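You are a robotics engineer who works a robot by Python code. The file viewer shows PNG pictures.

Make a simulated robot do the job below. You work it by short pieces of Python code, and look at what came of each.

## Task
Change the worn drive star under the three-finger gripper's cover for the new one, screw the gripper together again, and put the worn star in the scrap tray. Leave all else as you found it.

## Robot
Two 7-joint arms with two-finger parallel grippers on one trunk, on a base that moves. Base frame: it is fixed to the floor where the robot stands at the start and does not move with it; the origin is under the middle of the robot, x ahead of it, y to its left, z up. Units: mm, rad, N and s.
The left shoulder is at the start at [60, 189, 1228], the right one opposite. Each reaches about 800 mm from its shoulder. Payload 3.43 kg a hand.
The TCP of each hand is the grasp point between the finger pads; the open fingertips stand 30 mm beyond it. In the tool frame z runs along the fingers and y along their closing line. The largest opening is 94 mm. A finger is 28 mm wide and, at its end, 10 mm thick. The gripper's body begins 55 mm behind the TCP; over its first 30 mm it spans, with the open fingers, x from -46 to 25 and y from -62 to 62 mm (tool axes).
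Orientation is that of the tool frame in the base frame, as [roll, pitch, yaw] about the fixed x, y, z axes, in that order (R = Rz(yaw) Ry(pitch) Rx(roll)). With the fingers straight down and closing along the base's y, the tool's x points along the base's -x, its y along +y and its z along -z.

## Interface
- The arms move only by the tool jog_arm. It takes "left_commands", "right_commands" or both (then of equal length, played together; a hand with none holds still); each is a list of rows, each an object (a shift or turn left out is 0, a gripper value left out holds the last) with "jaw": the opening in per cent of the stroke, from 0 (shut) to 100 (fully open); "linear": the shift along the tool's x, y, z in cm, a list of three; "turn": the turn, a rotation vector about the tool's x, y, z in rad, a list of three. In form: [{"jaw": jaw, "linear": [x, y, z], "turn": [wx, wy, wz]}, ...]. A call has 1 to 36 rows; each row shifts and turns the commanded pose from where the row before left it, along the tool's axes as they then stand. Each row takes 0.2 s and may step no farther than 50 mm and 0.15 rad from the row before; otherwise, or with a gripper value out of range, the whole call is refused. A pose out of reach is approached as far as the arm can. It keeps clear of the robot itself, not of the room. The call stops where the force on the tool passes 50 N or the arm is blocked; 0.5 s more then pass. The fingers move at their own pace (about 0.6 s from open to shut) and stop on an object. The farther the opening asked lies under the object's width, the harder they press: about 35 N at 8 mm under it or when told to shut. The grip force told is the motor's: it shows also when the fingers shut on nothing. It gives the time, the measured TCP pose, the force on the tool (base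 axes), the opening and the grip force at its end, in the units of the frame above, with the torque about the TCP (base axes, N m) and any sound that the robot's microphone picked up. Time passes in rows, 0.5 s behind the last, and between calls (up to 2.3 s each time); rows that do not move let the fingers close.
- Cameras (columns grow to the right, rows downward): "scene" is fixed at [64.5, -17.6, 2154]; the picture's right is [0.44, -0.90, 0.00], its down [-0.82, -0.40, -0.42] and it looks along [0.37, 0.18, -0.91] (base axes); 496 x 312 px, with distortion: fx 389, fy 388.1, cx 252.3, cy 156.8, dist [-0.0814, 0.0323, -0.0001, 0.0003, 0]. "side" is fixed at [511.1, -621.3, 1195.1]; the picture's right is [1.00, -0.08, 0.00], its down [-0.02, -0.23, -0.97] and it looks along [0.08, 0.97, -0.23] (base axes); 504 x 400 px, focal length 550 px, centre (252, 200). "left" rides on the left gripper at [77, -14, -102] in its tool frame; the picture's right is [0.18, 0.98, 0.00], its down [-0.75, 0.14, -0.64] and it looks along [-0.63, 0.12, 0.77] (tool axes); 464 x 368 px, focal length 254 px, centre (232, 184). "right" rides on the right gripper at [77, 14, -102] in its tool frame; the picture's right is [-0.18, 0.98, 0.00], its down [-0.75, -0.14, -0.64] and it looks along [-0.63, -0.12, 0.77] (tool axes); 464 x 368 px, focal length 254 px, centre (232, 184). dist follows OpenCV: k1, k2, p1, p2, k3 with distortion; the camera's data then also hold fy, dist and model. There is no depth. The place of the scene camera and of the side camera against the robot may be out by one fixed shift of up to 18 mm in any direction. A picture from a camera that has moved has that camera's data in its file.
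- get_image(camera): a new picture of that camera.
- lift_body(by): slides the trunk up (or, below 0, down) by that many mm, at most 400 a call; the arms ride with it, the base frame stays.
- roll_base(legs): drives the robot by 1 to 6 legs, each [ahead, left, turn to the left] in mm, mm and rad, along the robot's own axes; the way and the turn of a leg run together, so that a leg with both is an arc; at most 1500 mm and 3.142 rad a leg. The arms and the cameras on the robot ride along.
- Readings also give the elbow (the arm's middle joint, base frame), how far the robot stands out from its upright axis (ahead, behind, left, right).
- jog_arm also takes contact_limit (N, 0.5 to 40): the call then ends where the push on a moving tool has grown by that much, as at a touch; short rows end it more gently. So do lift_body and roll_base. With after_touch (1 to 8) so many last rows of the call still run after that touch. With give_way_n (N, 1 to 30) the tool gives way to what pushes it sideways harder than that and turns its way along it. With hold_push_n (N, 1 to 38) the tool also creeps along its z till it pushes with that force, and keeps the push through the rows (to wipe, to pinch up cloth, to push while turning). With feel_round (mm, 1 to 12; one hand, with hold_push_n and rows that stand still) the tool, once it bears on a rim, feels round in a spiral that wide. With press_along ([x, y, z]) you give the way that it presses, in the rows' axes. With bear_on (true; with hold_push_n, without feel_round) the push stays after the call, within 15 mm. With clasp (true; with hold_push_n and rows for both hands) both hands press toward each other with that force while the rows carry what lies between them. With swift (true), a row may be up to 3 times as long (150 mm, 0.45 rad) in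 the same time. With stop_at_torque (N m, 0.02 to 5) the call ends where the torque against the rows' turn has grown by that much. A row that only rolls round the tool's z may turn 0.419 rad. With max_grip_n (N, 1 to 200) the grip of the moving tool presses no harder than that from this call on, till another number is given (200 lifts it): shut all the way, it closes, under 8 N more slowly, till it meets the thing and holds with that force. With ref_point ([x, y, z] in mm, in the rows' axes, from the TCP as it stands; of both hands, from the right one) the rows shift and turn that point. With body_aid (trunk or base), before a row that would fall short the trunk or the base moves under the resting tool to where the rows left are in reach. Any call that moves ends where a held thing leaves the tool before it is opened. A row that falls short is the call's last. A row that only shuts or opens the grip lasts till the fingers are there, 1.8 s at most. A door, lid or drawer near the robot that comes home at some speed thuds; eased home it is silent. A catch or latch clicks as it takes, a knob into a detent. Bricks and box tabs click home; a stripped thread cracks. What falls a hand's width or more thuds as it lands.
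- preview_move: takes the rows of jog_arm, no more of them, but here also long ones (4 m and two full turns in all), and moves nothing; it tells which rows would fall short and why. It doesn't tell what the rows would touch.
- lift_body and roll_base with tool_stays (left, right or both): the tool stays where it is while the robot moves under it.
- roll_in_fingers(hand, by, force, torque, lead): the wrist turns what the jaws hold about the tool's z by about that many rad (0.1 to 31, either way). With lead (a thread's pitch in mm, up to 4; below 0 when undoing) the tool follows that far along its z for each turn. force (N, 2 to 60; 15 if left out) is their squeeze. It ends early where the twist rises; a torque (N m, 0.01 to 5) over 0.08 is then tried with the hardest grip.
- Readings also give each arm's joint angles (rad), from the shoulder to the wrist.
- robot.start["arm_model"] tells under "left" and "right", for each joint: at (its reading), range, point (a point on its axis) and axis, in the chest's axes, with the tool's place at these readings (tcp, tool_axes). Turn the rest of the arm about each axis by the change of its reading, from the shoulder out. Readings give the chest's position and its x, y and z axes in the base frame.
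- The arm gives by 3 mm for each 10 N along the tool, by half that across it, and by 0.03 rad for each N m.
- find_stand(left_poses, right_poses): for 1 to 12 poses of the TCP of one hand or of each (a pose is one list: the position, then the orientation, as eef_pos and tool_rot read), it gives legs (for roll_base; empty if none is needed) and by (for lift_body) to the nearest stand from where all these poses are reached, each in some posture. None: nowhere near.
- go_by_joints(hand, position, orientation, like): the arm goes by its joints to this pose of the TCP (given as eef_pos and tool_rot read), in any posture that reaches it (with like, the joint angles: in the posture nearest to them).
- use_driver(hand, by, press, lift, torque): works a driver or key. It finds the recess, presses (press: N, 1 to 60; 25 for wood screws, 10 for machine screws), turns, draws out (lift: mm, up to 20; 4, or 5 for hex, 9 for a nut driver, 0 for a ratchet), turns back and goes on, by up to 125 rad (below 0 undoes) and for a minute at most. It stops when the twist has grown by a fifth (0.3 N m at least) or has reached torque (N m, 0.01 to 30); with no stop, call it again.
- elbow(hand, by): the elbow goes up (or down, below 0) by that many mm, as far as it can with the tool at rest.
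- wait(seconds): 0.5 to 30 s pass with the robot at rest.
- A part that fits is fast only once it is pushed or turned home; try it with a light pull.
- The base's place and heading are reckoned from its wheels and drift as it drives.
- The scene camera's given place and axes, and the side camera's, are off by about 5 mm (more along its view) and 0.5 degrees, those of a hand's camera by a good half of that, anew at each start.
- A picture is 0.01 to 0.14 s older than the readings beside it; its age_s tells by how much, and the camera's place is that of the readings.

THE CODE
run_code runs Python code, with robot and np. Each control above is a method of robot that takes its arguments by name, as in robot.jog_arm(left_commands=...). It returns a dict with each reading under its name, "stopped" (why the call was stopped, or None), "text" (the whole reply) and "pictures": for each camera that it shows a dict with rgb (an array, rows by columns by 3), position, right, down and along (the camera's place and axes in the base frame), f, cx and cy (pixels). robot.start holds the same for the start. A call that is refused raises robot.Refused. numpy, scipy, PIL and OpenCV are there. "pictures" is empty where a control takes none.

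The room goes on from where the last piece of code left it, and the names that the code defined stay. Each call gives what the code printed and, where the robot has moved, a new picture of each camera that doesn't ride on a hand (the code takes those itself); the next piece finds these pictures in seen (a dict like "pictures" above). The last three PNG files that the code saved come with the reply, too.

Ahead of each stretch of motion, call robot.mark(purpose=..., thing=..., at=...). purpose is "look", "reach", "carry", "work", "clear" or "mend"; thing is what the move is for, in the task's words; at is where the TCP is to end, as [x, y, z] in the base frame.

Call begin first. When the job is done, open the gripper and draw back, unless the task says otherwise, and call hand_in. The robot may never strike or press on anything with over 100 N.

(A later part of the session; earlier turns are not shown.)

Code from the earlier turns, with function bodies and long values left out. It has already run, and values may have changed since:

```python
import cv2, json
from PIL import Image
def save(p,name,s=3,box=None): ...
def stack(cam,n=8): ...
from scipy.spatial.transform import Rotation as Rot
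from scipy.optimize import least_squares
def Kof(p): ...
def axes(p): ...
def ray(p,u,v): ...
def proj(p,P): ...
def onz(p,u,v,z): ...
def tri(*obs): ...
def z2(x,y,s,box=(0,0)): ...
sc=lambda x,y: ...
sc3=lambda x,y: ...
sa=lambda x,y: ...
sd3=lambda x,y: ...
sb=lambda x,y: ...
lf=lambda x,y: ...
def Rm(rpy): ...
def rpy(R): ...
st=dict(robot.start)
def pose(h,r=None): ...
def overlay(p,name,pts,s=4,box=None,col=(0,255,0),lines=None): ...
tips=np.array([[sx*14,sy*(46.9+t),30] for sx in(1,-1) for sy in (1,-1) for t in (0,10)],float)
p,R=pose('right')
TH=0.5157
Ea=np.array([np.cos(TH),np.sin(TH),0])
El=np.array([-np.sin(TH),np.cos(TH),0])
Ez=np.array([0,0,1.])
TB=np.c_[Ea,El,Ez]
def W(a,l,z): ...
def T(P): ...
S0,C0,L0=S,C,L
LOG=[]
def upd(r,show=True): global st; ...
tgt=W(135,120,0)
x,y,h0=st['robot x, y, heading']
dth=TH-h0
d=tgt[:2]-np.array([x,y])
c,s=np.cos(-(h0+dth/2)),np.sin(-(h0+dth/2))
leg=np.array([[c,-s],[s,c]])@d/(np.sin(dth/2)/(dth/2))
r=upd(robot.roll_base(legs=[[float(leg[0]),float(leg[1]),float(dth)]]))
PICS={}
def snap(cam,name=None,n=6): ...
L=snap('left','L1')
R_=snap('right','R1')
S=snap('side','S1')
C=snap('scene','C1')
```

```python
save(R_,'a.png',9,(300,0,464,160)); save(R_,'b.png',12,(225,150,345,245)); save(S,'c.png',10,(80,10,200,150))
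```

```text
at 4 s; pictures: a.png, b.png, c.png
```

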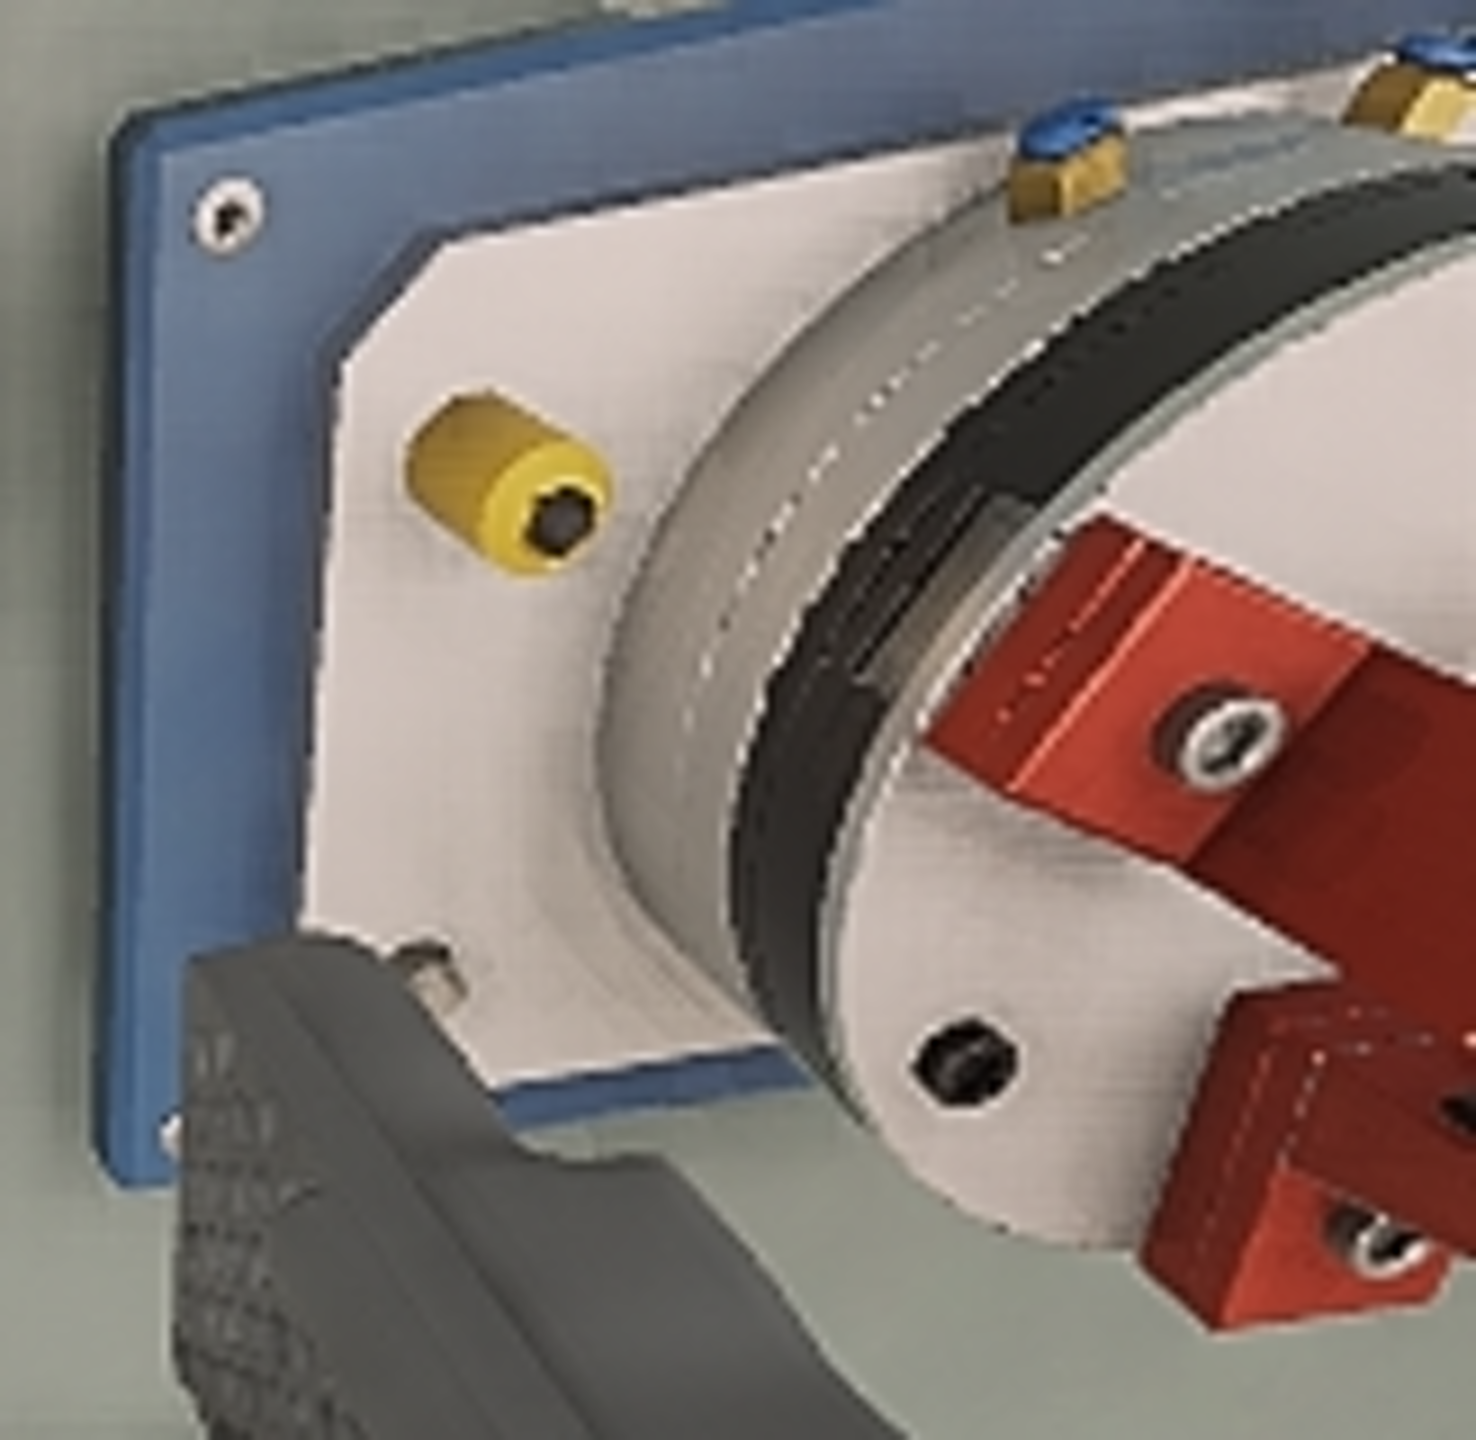

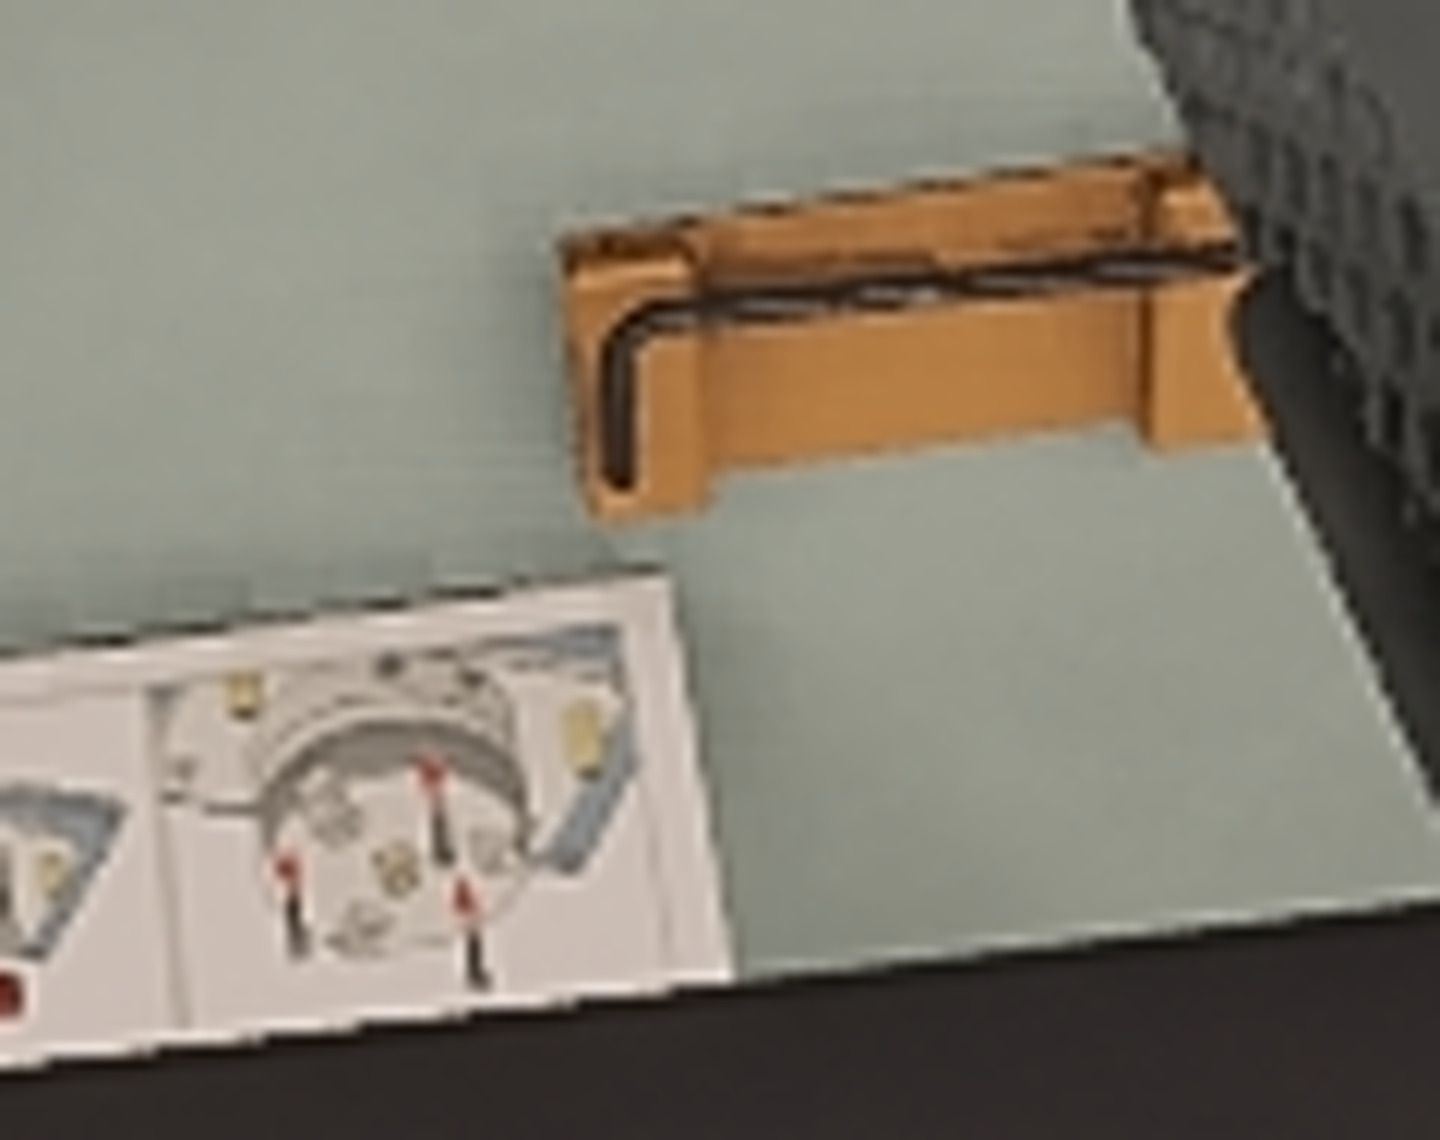

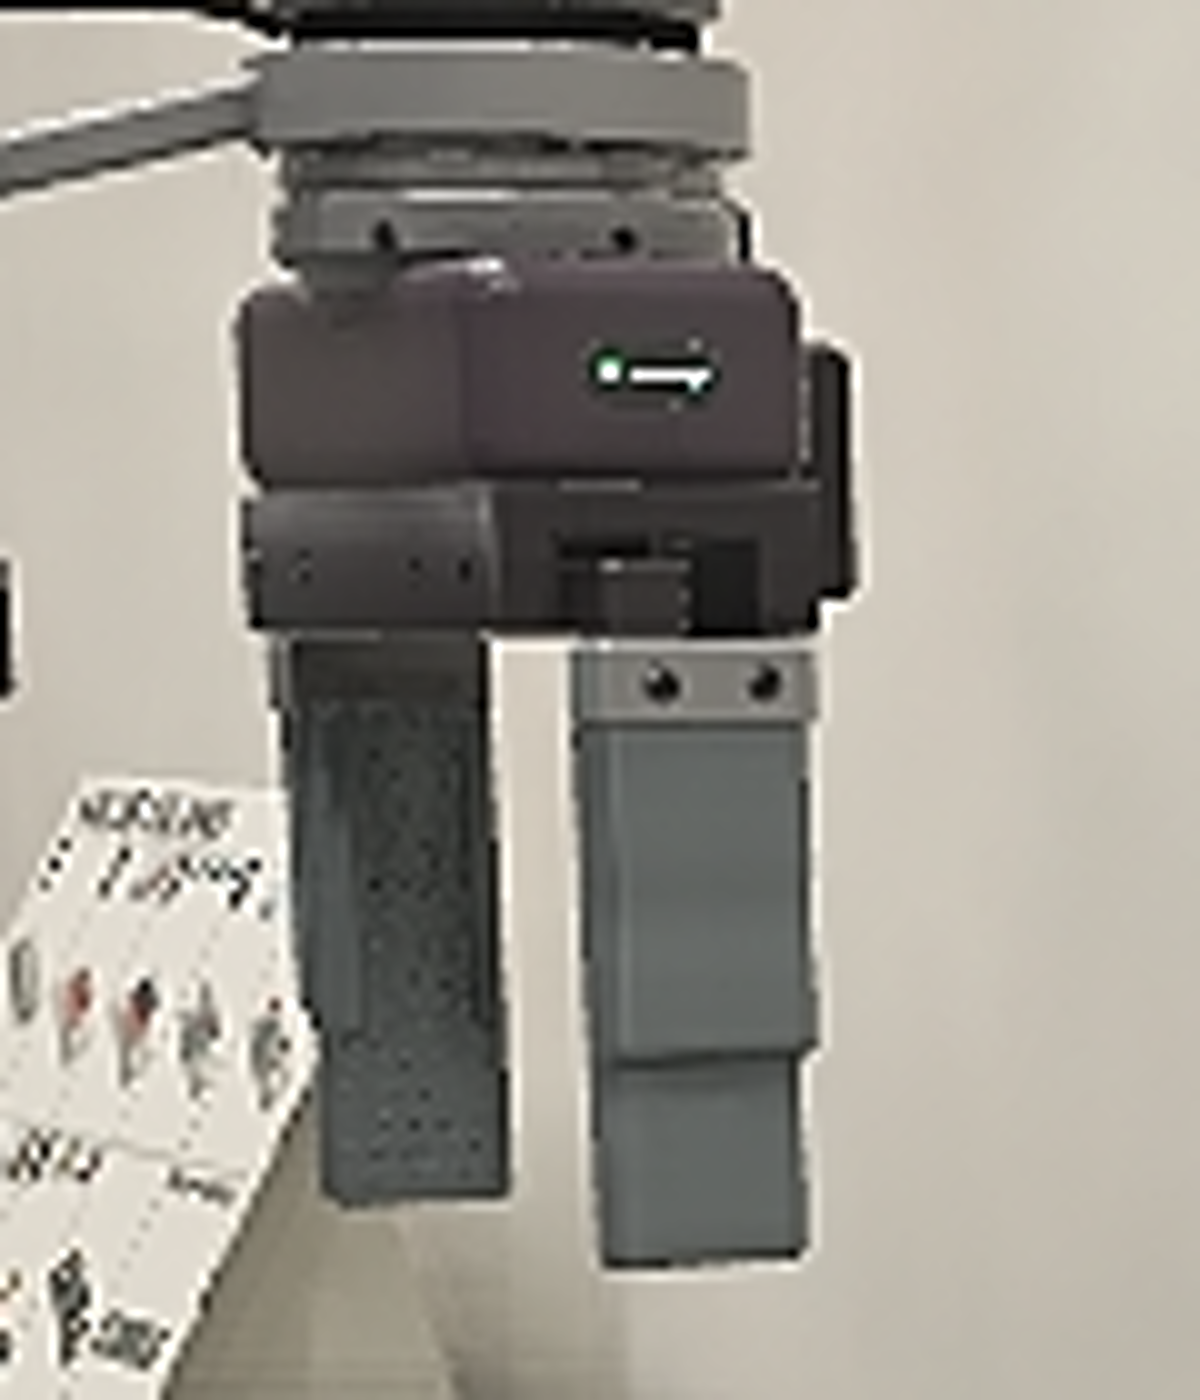

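```python
from scipy import ndimage as ndi
def gray(p): return p['rgb'].astype(float)@np.array([.4,.45,.15])
def blob(p,u,v,r=6,dark=True,it=3,chan=None):
    g=gray(p) if chan is None else p['rgb'].astype(float)@np.array(chan,float)
    if not dark: g=-g
    for _ in range(it):
        yy,xx=np.mgrid[0:g.shape[0],0:g.shape[1]]; d=np.hypot(xx+.5-u,yy+.5-v)
        m=d<=r; bg=np.median(g[(d>r-1.2)&(d<=r+.5)]); fg=np.percentile(g[m],5)
        w=np.clip(((bg-g)/(bg-fg)-.2)/.5,0,1)*m
        u,v=((xx+.5)*w).sum()/w.sum(),((yy+.5)*w).sum()/w.sum()
    return float(u),float(v)
PICS['S0']=S0; PICS['C0']=C0
for k,c in(('S0','side'),('C0','scene')):
    PICS[k]['cam']=c; PICS[k]['given']=(np.array(PICS[k]['position']),axes(PICS[k]))
OBS={}   # (pic,landmark)->(u,v,sigma)
def ob(pic,lm,u,v,sig=.4): OBS[(pic,lm)]=(float(u),float(v),sig)
def obb(pic,lm,u,v,r=6,sig=.3,**k):
    uv=blob(PICS[pic],u,v,r,**k); ob(pic,lm,*uv,sig); return uv
for lm,(x,y),rr in [('t1',(815,160),6),('t2',(729,177),6),('t3',(646,193),6),('d1',(803,40),7),('d2',(714,60),7),('b1',(628,78),9),('b2',(543,96),9),('s1',(286,153),6),('s2',(219,167),6),('s3',(154,180),6)]:
    obb('R1',lm,x/3,y/3,rr)
for lm,(x,y),rr in [('t1',(415,798),4),('t2',(442,818),4),('t3',(470,839),4),('d1',(345,845),5),('d2',(371,866),5),('b1',(397,889),6),('b2',(426,914),6),('s1',(535,1007),5),('s2',(571,1037),5),('s3',(610,1070),5)]:
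    obb('S0',lm,x/3,y/3,rr)
for lm,(x,y),rr in [('t1',(669,621),3),('t2',(700,619),3),('t3',(732,617),3),('d1',(671,660),3),('d2',(703,658),3),('b1',(735,656),3.5),('b2',(766,654),3.5),('s1',(868,647),3),('s2',(896,645),3),('s3',(924,643),3)]:
    obb('C0',lm,x/3,y/3,rr)
r9=lambda x,y:z2(x,y,9,(300,0)); r12=lambda x,y:z2(x,y,12,(225,150))
ob('R1','p1',*r9(229,216)); ob('S0','p1',*sa(527,1132)[1:],.6); ob('C0','p1',*sc(1215,871)[1:])
ob('S0','p2',*sa(1238,988)[1:],.6); ob('C0','p2',*sc(1212,613)[1:])
ob('R1','SR',*r9(1236,745)); ob('S0','SR',*sa(590,378)[1:],.7); ob('C0','SR',*sc(1024,713)[1:])
ob('R1','SF',*r9(1388,1240),.8); ob('S0','SF',*sa(848,305)[1:],.7); ob('C0','SF',*sc(945,582)[1:])
ob('S0','SL',*sa(438,308)[1:],1); ob('C0','SL',*sc(858,724)[1:])
ob('R1','KR',*r9(975,1066),.8); ob('S0','KR',*sa(845,456)[1:],.7); ob('C0','KR',*sc(1043,634)[1:],.6)
ob('S0','KN',*sa(385,467)[1:],.7); ob('C0','KN',*sc(951,787)[1:],.6)
ob('R1','star',249/3,544/3); ob('S0','star',1072/3,970/3); ob('C0','star',957/3,488/3,1)
ob('R1','keyS',*r12(620,488),.7); ob('S0','keyS',*sb(695,782)[1:],.7); ob('C0','keyS',*sc(1352,386)[1:],.7)
ob('R1','keyB',*r12(614,320),.7); ob('S0','keyB',*sb(500,818)[1:],1); ob('C0','keyB',*sc(1355,441)[1:],.7)
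ob('S0','keyT',*sb(218,660)[1:],.7); ob('C0','keyT',*sc(1177,450)[1:],.7)
# fingertip inner corners (tool frame), seen by hand cameras and by the side camera
TOBS=[]
z5=lambda x,y:z2(x,y,5,(80,70))
for (x,y),c in [((356,175),(1,-1)),((356,398),(-1,-1)),((1196,322),(1,1)),((1112,508),(-1,1))]: TOBS.append(('L1','left',c,*z5(x,y),.6))
for (x,y),c in [((326,332),(1,-1)),((412,520),(-1,-1)),((1202,180),(1,1)),((1196,408),(-1,1))]: TOBS.append(('R1','right',c,*z5(x,y),.6))
z10=lambda x,y:z2(x,y,10,(80,10))
for (x,y),c in [((512,1194),(-1,1)),((340,1203),(1,1))]: TOBS.append(('S1','right',c,*z10(x,y),.7))
CAL={c:np.zeros(6) for c in('left','right','side','scene')}; LM={}; FING=np.array([14,46.9,30.]); DP={}
NOM={'left':np.array([77.5,-13.8,-101.7]),'right':np.array([77.5,13.8,-101.7])}
def calp(p,c=None,dp=None):
    c=CAL[p['cam']] if c is None else c
    P,A=p['given']; q=dict(p)
    A2=Rot.from_rotvec(c[3:]/1000).as_matrix()@A
    q['position']=P+A.T@c[:3]+(0 if dp is None else dp); q['right'],q['down'],q['along']=A2
    return q
def fproj(p,c,X):
    P,A=p['given']; Q=(X-(P+A.T@c[:3]))@(Rot.from_rotvec(c[3:]/1000).as_matrix()@A).T
    x=Q[:,0]/Q[:,2]; y=Q[:,1]/Q[:,2]
    if 'dist' in p:
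        k1,k2,p1,p2,k3=p['dist']; r2=x*x+y*y; g=1+k1*r2+k2*r2*r2
        x,y=x*g+2*p1*x*y+p2*(r2+2*x*x), y*g+p1*(r2+2*y*y)+2*p2*x*y
    return np.c_[p['cx']+p['f']*x,p['cy']+p.get('fy',p['f'])*y]
def BA(verbose=True,sp=.4,sr=1.5,extra=None):
    global FING
    cams=list(CAL); names=sorted({l for _,l in OBS if sum(1 for _,k in OBS if k==l)>1})
    for l in names:
        if l not in LM: LM[l]=tri(*[(calp(PICS[p]),*OBS[p,k][:2]) for p,k in OBS if k==l])[0]
    pics=sorted({p for p,l in OBS if l in names}); hp=[p for p in pics if PICS[p]['cam'] in('left','right')]
    byp={p:([names.index(l) for q,l in OBS if q==p and l in names],np.array([OBS[q,l] for q,l in OBS if q==p and l in names])) for p in pics}
    n0=27; n1=n0+3*len(names)
    def res(x,rep=False):
        cal=dict(zip(cams,x[:24].reshape(4,6))); F=x[24:27]; X=x[n0:n1].reshape(-1,3); D=dict(zip(hp,x[n1:].reshape(-1,6))); out=[]
        for p in pics:
            i,o=byp[p]; e=fproj(PICS[p],cal[PICS[p]['cam']]+D.get(p,0),X[i])-o[:,:2]; out.append((e/o[:,2:]).ravel())
            if rep: print(p,'rms %.2f'%np.sqrt((e**2).mean()),{names[j]:ee.round(1).tolist() for j,ee,oo in zip(i,e,o) if np.abs(ee).max()>2.2*oo[2]}, D.get(p,''))
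        for pic,h,c,u,v,s in TOBS:
            p=PICS[pic]; P,R=pose(h,p['st']); X_=P+R@np.array([c[0]*F[0],c[1]*(F[1]-46.9+p['st'][h+'_opening']/2),F[2]])
            e=fproj(p,cal[p['cam']],X_[None])[0]-(u,v); out.append(e/np.hypot(s,.8 if p['cam']==h else .3))
            if rep and np.abs(e).max()>1.2: print('  tip',pic,c,e)
        for c in cams:
            out.append(cal[c]/(np.array([2.5]*3+[5.]*3) if c in('left','right') else np.array([15.]*3+[15.]*3)))
        out.append((F-[14,46.9,30])/[.5,1.,.5])
        for p in hp: out.append(D[p]/np.array([sp]*3+[sr]*3))
        if extra: out.append(np.array(extra(dict(zip(names,X)))))
        return np.concatenate(out)
    x0=np.r_[np.concatenate([CAL[c] for c in cams]),FING,np.concatenate([LM[l] for l in names]),np.concatenate([DP.get(p,np.zeros(6)) for p in hp])]
    s=least_squares(res,x0,loss='soft_l1',f_scale=2.); x=s.x
    for c,v in zip(cams,x[:24].reshape(4,6)): CAL[c]=v
    FING=x[24:27]
    for l,v in zip(names,x[n0:n1].reshape(-1,3)): LM[l]=v
    for p,v in zip(hp,x[n1:].reshape(-1,6)): DP[p]=v
    if verbose:
        res(x,True); sd=np.sqrt(np.diag(np.linalg.inv(s.jac.T@s.jac)))
        for i,c in enumerate(cams): print(c,CAL[c],'+-',sd[6*i:6*i+6])
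        print('fing',FING)
        for i,l in enumerate(names): print(l,T(LM[l]),'+-',sd[n0+3*i:n0+3*i+3])
def level(X):
    out=[]
    for grp in (('t1','t2','t3'),('d1','d2','b1','b2','s1','s2','s3'),('SR','SF','SL'),('KR','KN','KL'),('p1','p2','p3','p4'),('keyS','keyB','keyT')):
        g=[X[k][2] for k in grp if k in X]
        out+= [(z-np.mean(g))/.3 for z in g]
    return out
BA(extra=level)
```

```text
C0 rms 0.23 {} 
R1 rms 0.11 {} [-0.01  0.02  0.09  0.15 -0.07 -0.38]
S0 rms 0.22 {} 
left [-1.97  1.43  0.54  0.74  0.99 -1.03] +- [0.84 0.86 1.57 4.79 4.75 3.93]
right [-0.75 -1.35  6.53  0.97 -0.84 -0.75] +- [0.64 0.76 1.44 4.14 3.67 3.33]
side [ 8.47 -3.57 -6.99 -5.39  9.82 -3.87] +- [4.12 3.14 8.02 3.81 4.29 4.12]
scene [  9.94 -12.11  -7.09  -4.07  -5.72   3.84] +- [10.85  9.25 10.25  7.13  8.07  4.29]
fing [13.9  47.82 29.88]
KN [458.09 186.85 974.99] +- [1.76 3.06 2.19]
KR [531.16 145.47 974.98] +- [1.3  2.65 2.19]
SF [551.7  187.82 994.97] +- [1.36 2.98 1.99]
SL [483.67 226.22 995.02] +- [1.85 3.04 2.  ]
SR [485.33 150.01 994.99] +- [1.15 2.28 1.98]
b1 [418.35 -63.68 873.71] +- [1.2  1.12 2.8 ]
b2 [418.46 -99.94 873.67] +- [1.25 1.23 2.8 ]
d1 [417.87   8.58 873.72] +- [1.21 1.17 2.8 ]
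d2 [418.38 -27.73 873.69] +- [1.18 1.1  2.8 ]
keyB [667.91   2.03 876.1 ] +- [2.52 2.44 3.22]
keyS [701.89   0.82 876.07] +- [2.73 2.62 3.21]
keyT [670.72  94.1  876.11] +- [2.41 3.74 3.22]
p1 [439.47  75.72 881.09] +- [1.29 1.59 2.87]
p2 [575.14  75.93 881.11] +- [1.74 2.59 2.88]
s1 [ 418.89 -217.04  873.77] +- [1.63 1.93 2.81]
s2 [ 419.3  -249.21  873.78] +- [1.77 2.17 2.81]
s3 [ 419.35 -280.99  873.72] +- [1.92 2.42 2.82]
star [ 609.36 -340.62  888.21] +- [3.46 2.38 2.86]
t1 [458.25   8.35 891.67] +- [1.13 1.2  2.63]
t2 [458.3  -27.85 891.73] +- [1.14 1.09 2.62]
t3 [458.32 -63.78 891.72] +- [1.2  1.07 2.62]
at 4 s; pictures: none, as the robot has not moved
```

```python
from scipy.spatial.transform import Slerp
def Rz(a): return Rot.from_rotvec([0,0,a]).as_matrix()
def Rdown(deg,pitch=0):   # fingers down; camera looks toward heading deg (bench frame); pitch tips the fingers toward that heading
    return Rz(TH+np.radians(deg))@Rot.from_rotvec([0,-np.radians(pitch),0]).as_matrix()@np.diag([-1.,1,-1])
def rv(R): return Rot.from_matrix(R).as_rotvec()
def Rv(v): return Rot.from_rotvec(v).as_matrix()
def path(P0,R0,wps,v=40.,w=.13,blend=30.,n=None,nmin=2):
    Ps=[np.array(P0,float)]+[np.array(x[0],float) for x in wps]; Rs=[R0]
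    for x in wps: Rs.append(Rs[-1] if len(x)<2 or x[1] is None else x[1])
    K=len(Ps)-1; sl=Slerp(np.arange(K+1),Rot.from_matrix(np.array(Rs)))
    Ls=[max(np.linalg.norm(Ps[i+1]-Ps[i]),np.linalg.norm(rv(Rs[i].T@Rs[i+1]))*v/w,1e-6) for i in range(K)]
    def at(u):
        u=min(max(u,0),K); i=min(int(u),K-1); return Ps[i]+(u-i)*(Ps[i+1]-Ps[i]),sl(u).as_matrix()
    dense=[]; u0=0
    for i in range(1,K+1):
        if i<K:
            b=min(blend,.45*Ls[i-1],.45*Ls[i]); ua,ub=i-b/Ls[i-1],i+b/Ls[i]
        else: ua=K
        for u in np.linspace(u0,ua,40): dense.append((*at(u),u))
        if i<K:
            (pa,Ra),(pb,Rb)=at(ua),at(ub); ra,rb=rv(Rs[i].T@Ra),rv(Rs[i].T@Rb)
            for t in np.linspace(0,1,30)[1:-1]:
                dense.append(((1-t)**2*pa+2*t*(1-t)*Ps[i]+t*t*pb,Rs[i]@Rv((1-t)**2*ra+t*t*rb),ua+t*(ub-ua)))
            u0=ub
    c=np.r_[0,np.cumsum([max(np.linalg.norm(b[0]-a[0])/v,np.linalg.norm(rv(a[1].T@b[1]))/w,1e-9) for a,b in zip(dense,dense[1:])])]
    N=n or max(nmin,int(np.ceil(c[-1]+1.6)))
    wt=np.ones(N)
    if N>=5: wt[0]=.45; wt[1]=.85; wt[-1]=.35; wt[-2]=.75
    elif N>=2: wt[0]=.7; wt[-1]=.6
    out=[]
    for s in np.cumsum(wt)/wt.sum()*c[-1]:
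        j=min(max(np.searchsorted(c,s)-1,0),len(c)-2); t=min(1,(s-c[j])/(c[j+1]-c[j])); a,b=dense[j],dense[j+1]
        out.append((a[0]+t*(b[0]-a[0]),a[1]@Rv(t*rv(a[1].T@b[1])),a[2]+t*(b[2]-a[2])))
    return out
def torows(P0,R0,pts,jaws=None):
    rows=[]; P,R=P0,R0
    for q in pts:
        row={'linear':(R.T@(q[0]-P)/10).tolist(),'turn':rv(R.T@q[1]).tolist()}
        for u,j in (jaws or []):
            if q[2]>=u: row['jaw']=float(j)
        rows.append(row); P,R=q[0],q[1]
    return rows
def pct(mm): return min(100.,mm/94*100)
CMD={}
def cur(h): return pose(h)
def plan(h,wps,jaws=None,start=None,**k):
    P,R=start or cur(h); pts=path(P,R,wps,**k); return torows(P,R,pts,jaws)
def both(l=None,r=None):
    kw={}; N=max(len(l or []),len(r or []))
    if l: kw['left_commands']=l+[{'linear':[0,0,0]}]*(N-len(l))
    if r: kw['right_commands']=r+[{'linear':[0,0,0]}]*(N-len(r))
    return kw
def jog(l=None,r=None,show=True,**kw):
    res=robot.jog_arm(**both(l,r),**kw); upd(res,show); return res
def prev(l=None,r=None):
    res=robot.preview_move(**both(l,r)); print(len(l or []),len(r or []),res['text']); return res
rr=plan('right',[(W(669,64,1000),Rdown(-90))],jaws=[(0.3,pct(24))])
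ll=plan('left',[(W(540,275,1130),Rdown(-55))],n=len(rr))
prev(ll,rr)
rr2=plan('right',[(W(669,64,1000),Rdown(-90)),(W(669,64,902),None),(W(669,64,960),None),(W(588,75,1020),Rdown(35,90))])
prev(None,rr2[:36])
```

```text
14 14 every row is in reach
0 36 right hand would fall short: row 24, 25, 26, 27, 28, 29, 30, 31, 32, 33, 34, 35 (row 24: joint 3, 7 at its end (1 is at the shoulder); short by 5.0 mm and 0.122 rad; another posture of the arm reaches the last pose; with body_aid the robot looks for a place from which the rows are in reach)
at 4 s; pictures: scene, side
```

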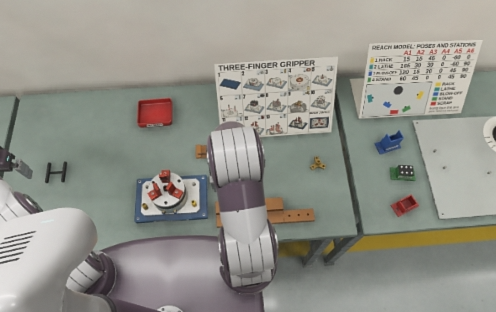

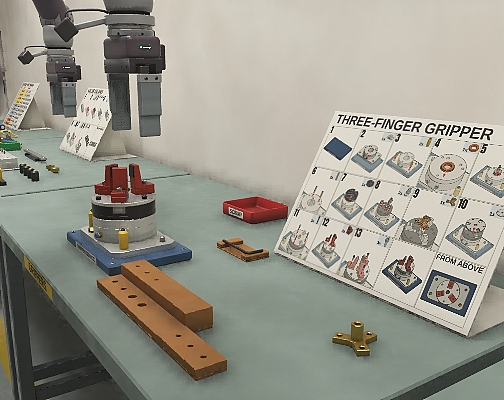

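```python
AM=robot.start['arm_model']
def chest(s=None):
    s=s or st; A=np.array(s['chest axes'],float).T; U,_,Vt=np.linalg.svd(A); return np.array(s['chest position'],float),U@Vt
def fk(h,q,full=False,s=None):
    m=AM[h]; R=np.eye(3); t=np.zeros(3); pts=[]
    for i in range(7):
        ax=np.array(m['axis'][i]); ax/=np.linalg.norm(ax); p=np.array(m['point'][i]); pts.append(R@p+t)
        Ri=Rv(ax*(q[i]-m['at'][i])); t=t+R@(p-Ri@p); R=R@Ri
    cp,cR=chest(s); TA=np.array(m['tool_axes']).T
    U,_,Vt=np.linalg.svd(TA); TA=U@Vt
    P=cp+cR@(R@np.array(m['tcp'])+t); Rr=cR@R@TA
    return (P,Rr,[cp+cR@x for x in pts]) if full else (P,Rr)
def ik(h,P,R,q0=None,wq=.5):
    q0=np.array(st[h+'_joint angles'] if q0 is None else q0,float); rg=np.array(AM[h]['range'])
    def f(q):
        p,r=fk(h,q); return np.r_[p-P,rv(R.T@r)*300,(q-q0)*wq]
    s=least_squares(f,np.clip(q0,rg[:,0]+.021,rg[:,1]-.021),bounds=(rg[:,0]+.02,rg[:,1]-.02))
    return s.x,float(np.linalg.norm(s.fun[:6]))
for h in('left','right'):
    p,R=fk(h,st[h+'_joint angles']); print(h,p-pose(h)[0],rv(R.T@pose(h)[1]))
qk,e=ik('right',W(669,64,902),Rdown(-90)); print(qk,e)
qk2,e=ik('right',W(669,64,980),Rdown(-90),qk); print(qk2,e)
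for hd in (10,25,35,50,70):
    hv=np.array([np.cos(np.radians(hd)),np.sin(np.radians(hd)),0])
    for q5 in(0,1.5,-1.5):
        q,e=ik('right',W(*(np.array([610,90,1020])-27*hv)),Rdown(hd,90),[0,.3,.6,2,q5,-1.3*(1 if q5==0 else -.5),0]); print(hd,q,round(e,1))
```

```text
left [ 0.45 -2.05 -0.8 ] [-0.  0. -0.]
right [-0.13 -3.23 -0.56] [ 0.  0. -0.]
[-0.26  1.36  0.27  0.94  0.    0.57  1.84] 0.0059233298503939815
[-0.26  1.11  0.29  1.13  0.    0.6   1.84] 0.0005681382083573579
10 [-0.55  1.18  0.85  1.46  0.41 -1.89  0.14] 0.0
10 [-0.55  1.04  1.12  1.24  0.4  -1.81  0.1 ] 0.0
10 [-0.55  1.01  1.17  1.2   0.4  -1.79  0.09] 0.0
25 [-0.27  1.18  0.86  1.47 -0.17 -1.93 -0.06] 0.0
25 [-0.27  1.    1.2   1.19 -0.16 -1.82 -0.04] 0.0
25 [-0.27  1.01  1.17  1.21 -0.16 -1.83 -0.04] 0.0
35 [-0.09  1.18  0.83  1.45 -0.53 -1.85 -0.16] 0.0
35 [-0.09  1.03  1.13  1.21 -0.52 -1.77 -0.11] 0.0
35 [-0.09  1.05  1.08  1.26 -0.52 -1.79 -0.12] 0.0
50 [ 0.1   1.22  0.72  1.41 -0.97 -1.69 -0.17] 0.0
50 [-0.07  0.69  1.64  0.38  2.21  0.94 -2.78] 130.7
50 [ 0.1   1.15  0.86  1.3  -0.97 -1.67 -0.14] 0.0
70 [ 0.2   1.32  0.52  1.28 -1.41 -1.57  0.02] 0.0
70 [-0.04  0.67  1.64  0.31  1.86  0.94 -2.63] 149.9
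70 [ 0.2   1.31  0.55  1.26 -1.41 -1.57  0.03] 0.0
at 4 s; pictures: none, as the robot has not moved
```

```python
robot.mark(purpose='reach',thing='hex key',at=W(669,64,960).tolist())
rr=plan('right',[(W(669,64,1010),Rdown(-90)),(W(669,64,960),None)],jaws=[(0.3,pct(26))])
ll=plan('left',[(W(540,275,1130),Rdown(-55))],n=len(rr))
jog(ll,rr)
L=snap('left','L2'); R_=snap('right','R2'); S=snap('side','S2')
print(L['rel'][0],R_['rel'][0])
overlay(calp(L),'a.png',list(LM.values()),3); overlay(calp(R_),'b.png',list(LM.values()),3)
```

```text
t 8.2 stopped: None
  extra {"left joints allow a turn about the tool's z of": [2.094, -3.84], "right joints allow a turn about the tool's z of": [1.047, -4.712]}
  left T [ 538.74  271.08 1131.5 ] z [-0.003, -0.001, -1.0] x [-0.573, 0.819, 0.001] F [ 0.32 -0.64  0.3 ] M [0.02 0.01 0.04] op 93.8 gf 0.1 q [-0.127, 0.445, 0.267, 1.991, 0.003, 0.44, -0.845]
  right T [669.31  61.77 962.8 ] z [0.002, 0.006, -1.0] x [-0.001, 1.0, 0.006] F [-0.12  0.19 -0.4 ] M [-0.03  0.01  0.  ] op 26.4 gf 0.0 q [-0.253, 1.096, 0.429, 1.011, 0.01, 0.599, 1.824]
[  77.34  -13.69 -101.29] [  76.7    13.79 -102.02]
at 8 s; pictures: scene, side, a.png, b.png
```

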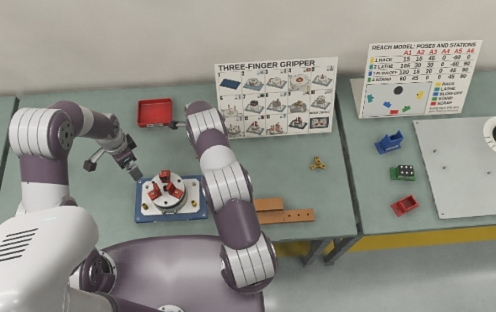

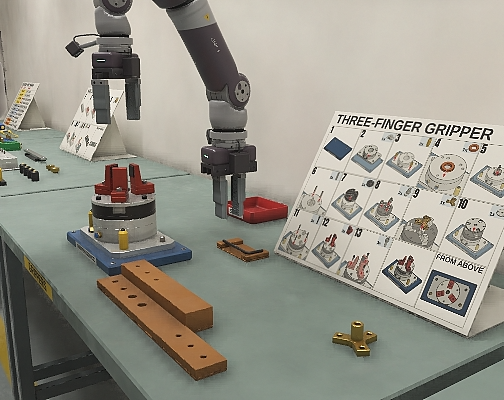

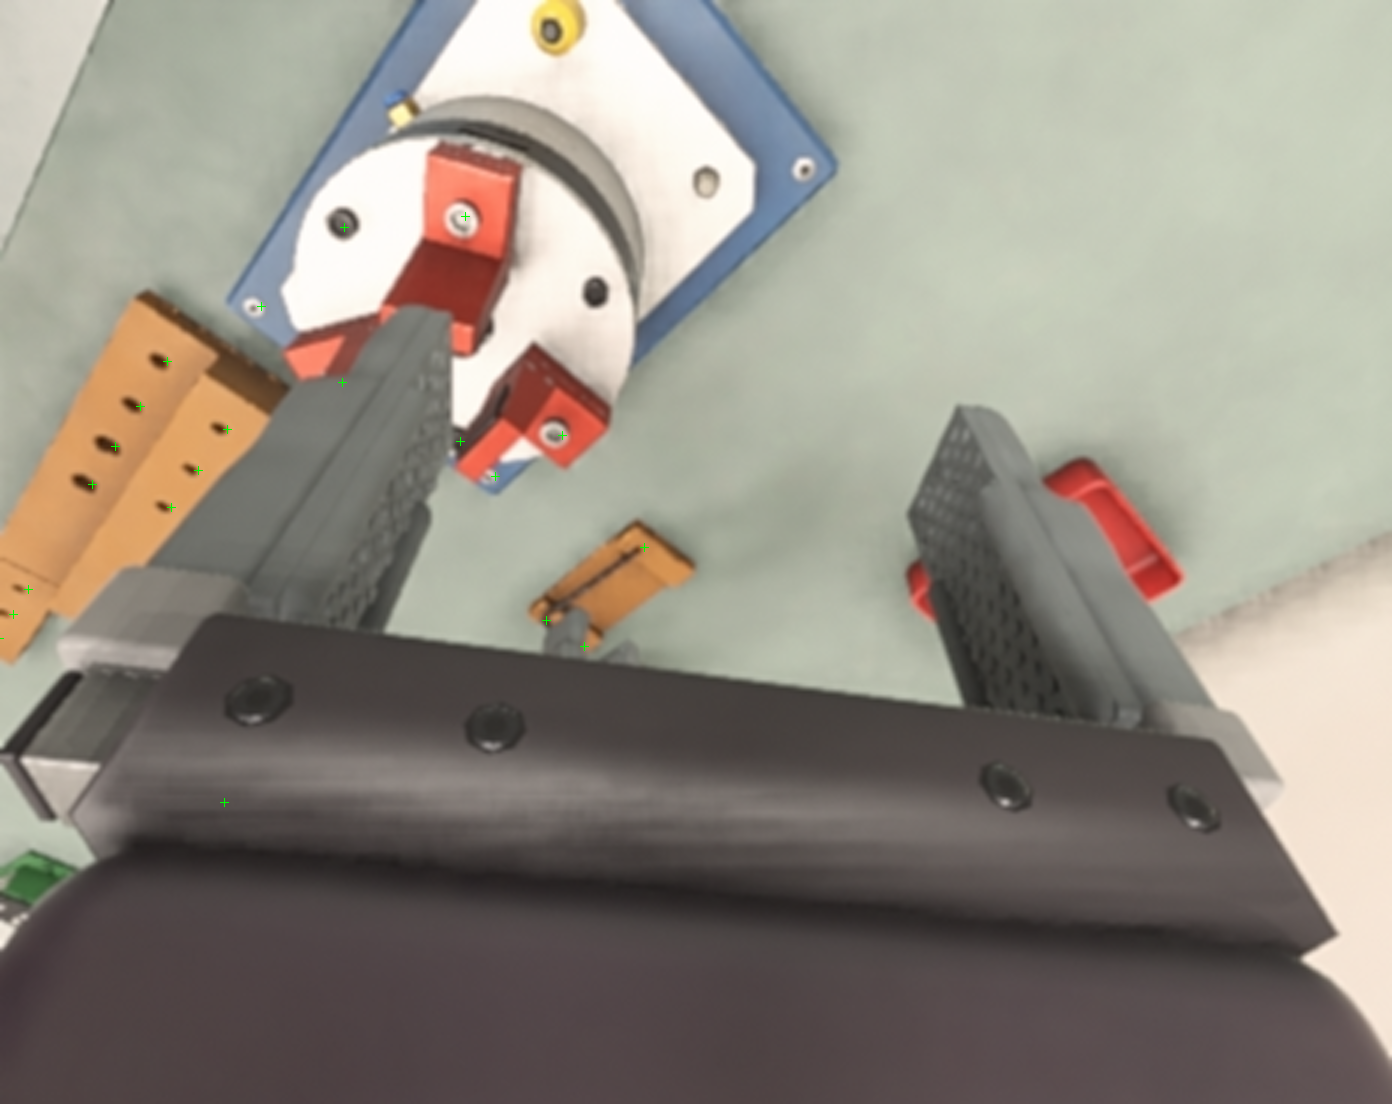

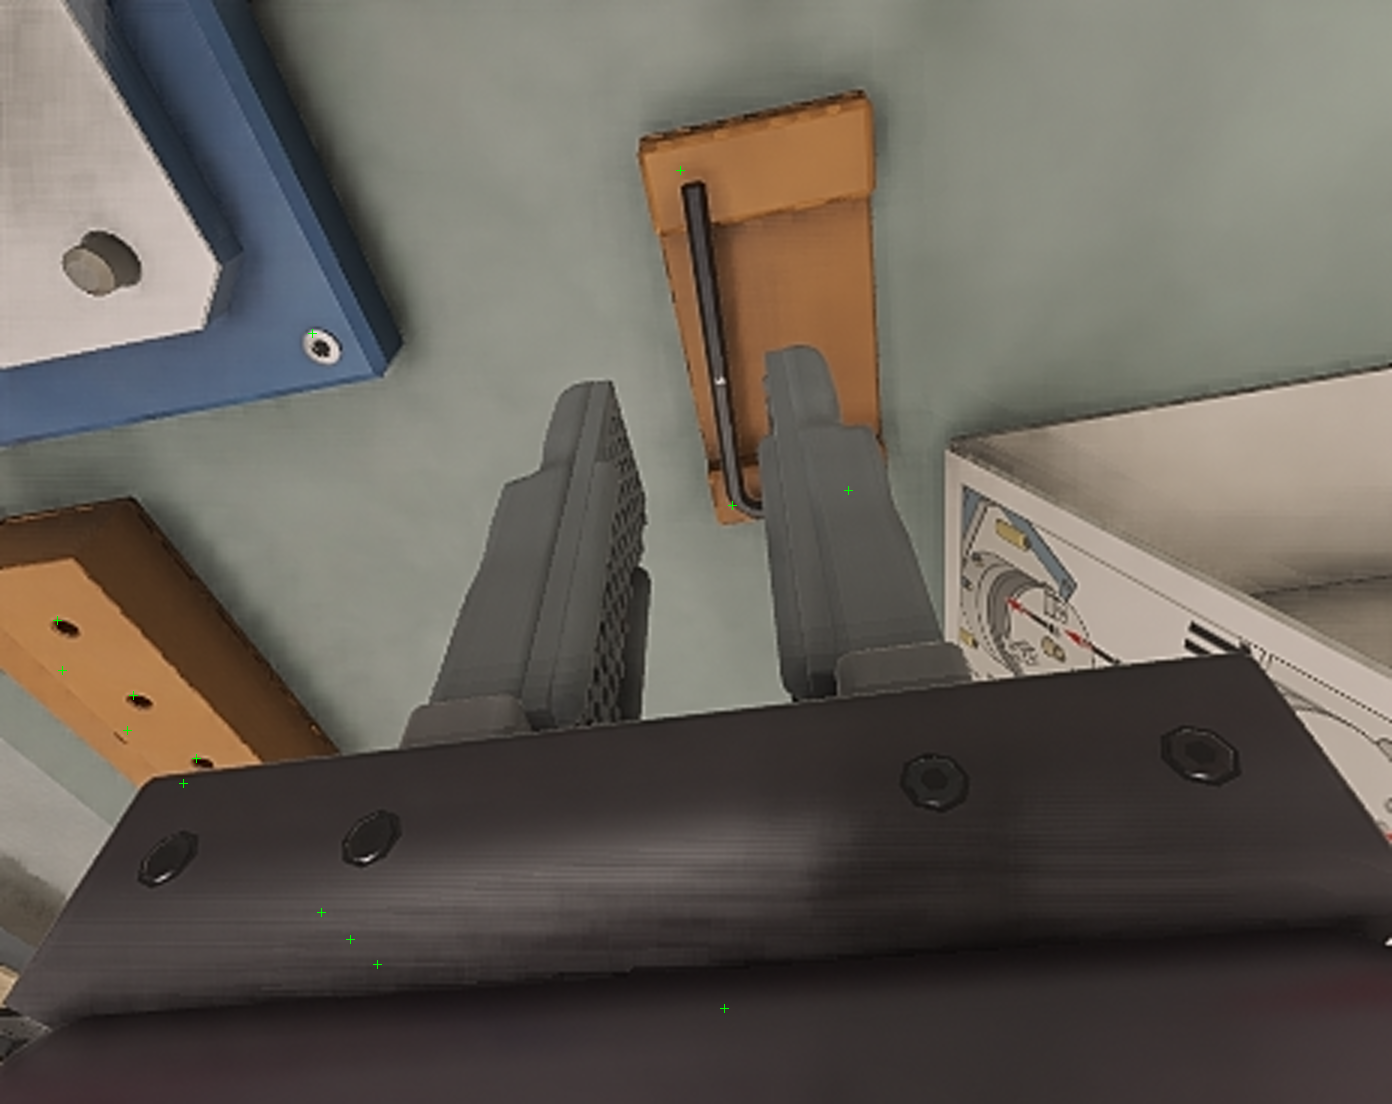

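```python
def apply(P,R,rows):
    for r in rows:
        P=P+R@np.array(r.get('linear',[0,0,0]))*10; R=R@Rv(r.get('turn',[0,0,0]))
    return P,R
for h,rows in(('left',ll),('right',rr)):
    P0,R0=pose(h,LOG[-2]); 
    for nm,Rs in(('meas',R0),('ideal',Rdown(np.degrees(0.526-TH)))):
        P,R=apply(P0,Rs,rows); print(h,nm,T(pose(h)[0]-P),1000*T(rv(pose(h)[1]@R.T)))
def crops(items,name,s=12,w=14,cols=6):
    tiles=[]
    for pic,lm in items:
        p=PICS[pic]; u,v=OBS[pic,lm][:2]; b=(int(u)-w,int(v)-w)
        im=np.pad(p['rgb'],((w+2,w+2),(w+2,w+2),(0,0)))[b[1]+w+2:b[1]+3*w+2,b[0]+w+2:b[0]+3*w+2]
        im=cv2.resize(np.ascontiguousarray(im).clip(0,255).astype(np.uint8),None,fx=s,fy=s,interpolation=cv2.INTER_CUBIC)
        cv2.drawMarker(im,(int((u-b[0])*s),int((v-b[1])*s)),(0,255,0),cv2.MARKER_CROSS,11,1)
        cv2.putText(im,'%s %s %d,%d'%(pic,lm,*b),(3,14),0,.5,(0,255,255),1); tiles.append(im)
    while len(tiles)%cols: tiles.append(tiles[0]*0)
    Image.fromarray(np.vstack([np.hstack(tiles[i:i+cols]) for i in range(0,len(tiles),cols)])).save(name)
for lm,(x,y),rr_ in [('t1',(219,429),5),('t2',(191,469),5),('t3',(163,507),5),('d1',(158,360),6),('d2',(131,404),6),('b1',(106,444),7),('b2',(83,483),7),('s1',(18,588),4)]: obb('L2',lm,x/3,y/3,rr_,.4)
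obb('L2','p3',805/3,170/3,3.2); obb('L2','p1',253/3,306/3,2.6,.4)
ob('L2','SL',461/3,219/3); ob('L2','SF',554/3,435/3); ob('L2','KN',342/3,225/3,.6); ob('L2','KL',595/3,294/3,.6); ob('L2','keyT',638/3,548/3,.7)
ob('C0','KL',*sc(863,646)[1:],.8); ob('C1','p3',419/3,544/3,.5); ob('C1','p4',413/3,657/3,.5); ob('S0','p4',*sa(135,822)[1:],.8)
for lm,(x,y),rr_ in [('t1',(66,628),7),('t2',(139,701),7),('t3',(202,763),5)]: obb('R2',lm,x/3,y/3,rr_)
ob('R2','p2',322/3,346/3,.3); ob('R2','keyT',693/3,184/3,.5)
for (x,y),c in [((611,380),(1,-1)),((767,350),(1,1))]: TOBS.append(('R2','right',c,x/3,y/3,.6))
crops([k for k in OBS if k[0] in('L2','R2','C1')],'a.png',9)
save(R_,'b.png',9,(175,20,305,185)); save(S,'c.png',12,(195,165,295,275))
```

```text
left meas [-1.26 -3.92  1.5 ] [-0.67  2.7  -0.36]
left ideal [-1.37 -3.9   2.41] [-3.29  5.67 -0.76]
right meas [ 0.31 -2.23  2.8 ] [ 6.   -1.59  0.5 ]
right ideal [-0.09 -3.58  1.57] [ 0.38  1.36 -0.9 ]
at 8 s; pictures: a.png, b.png, c.png
```

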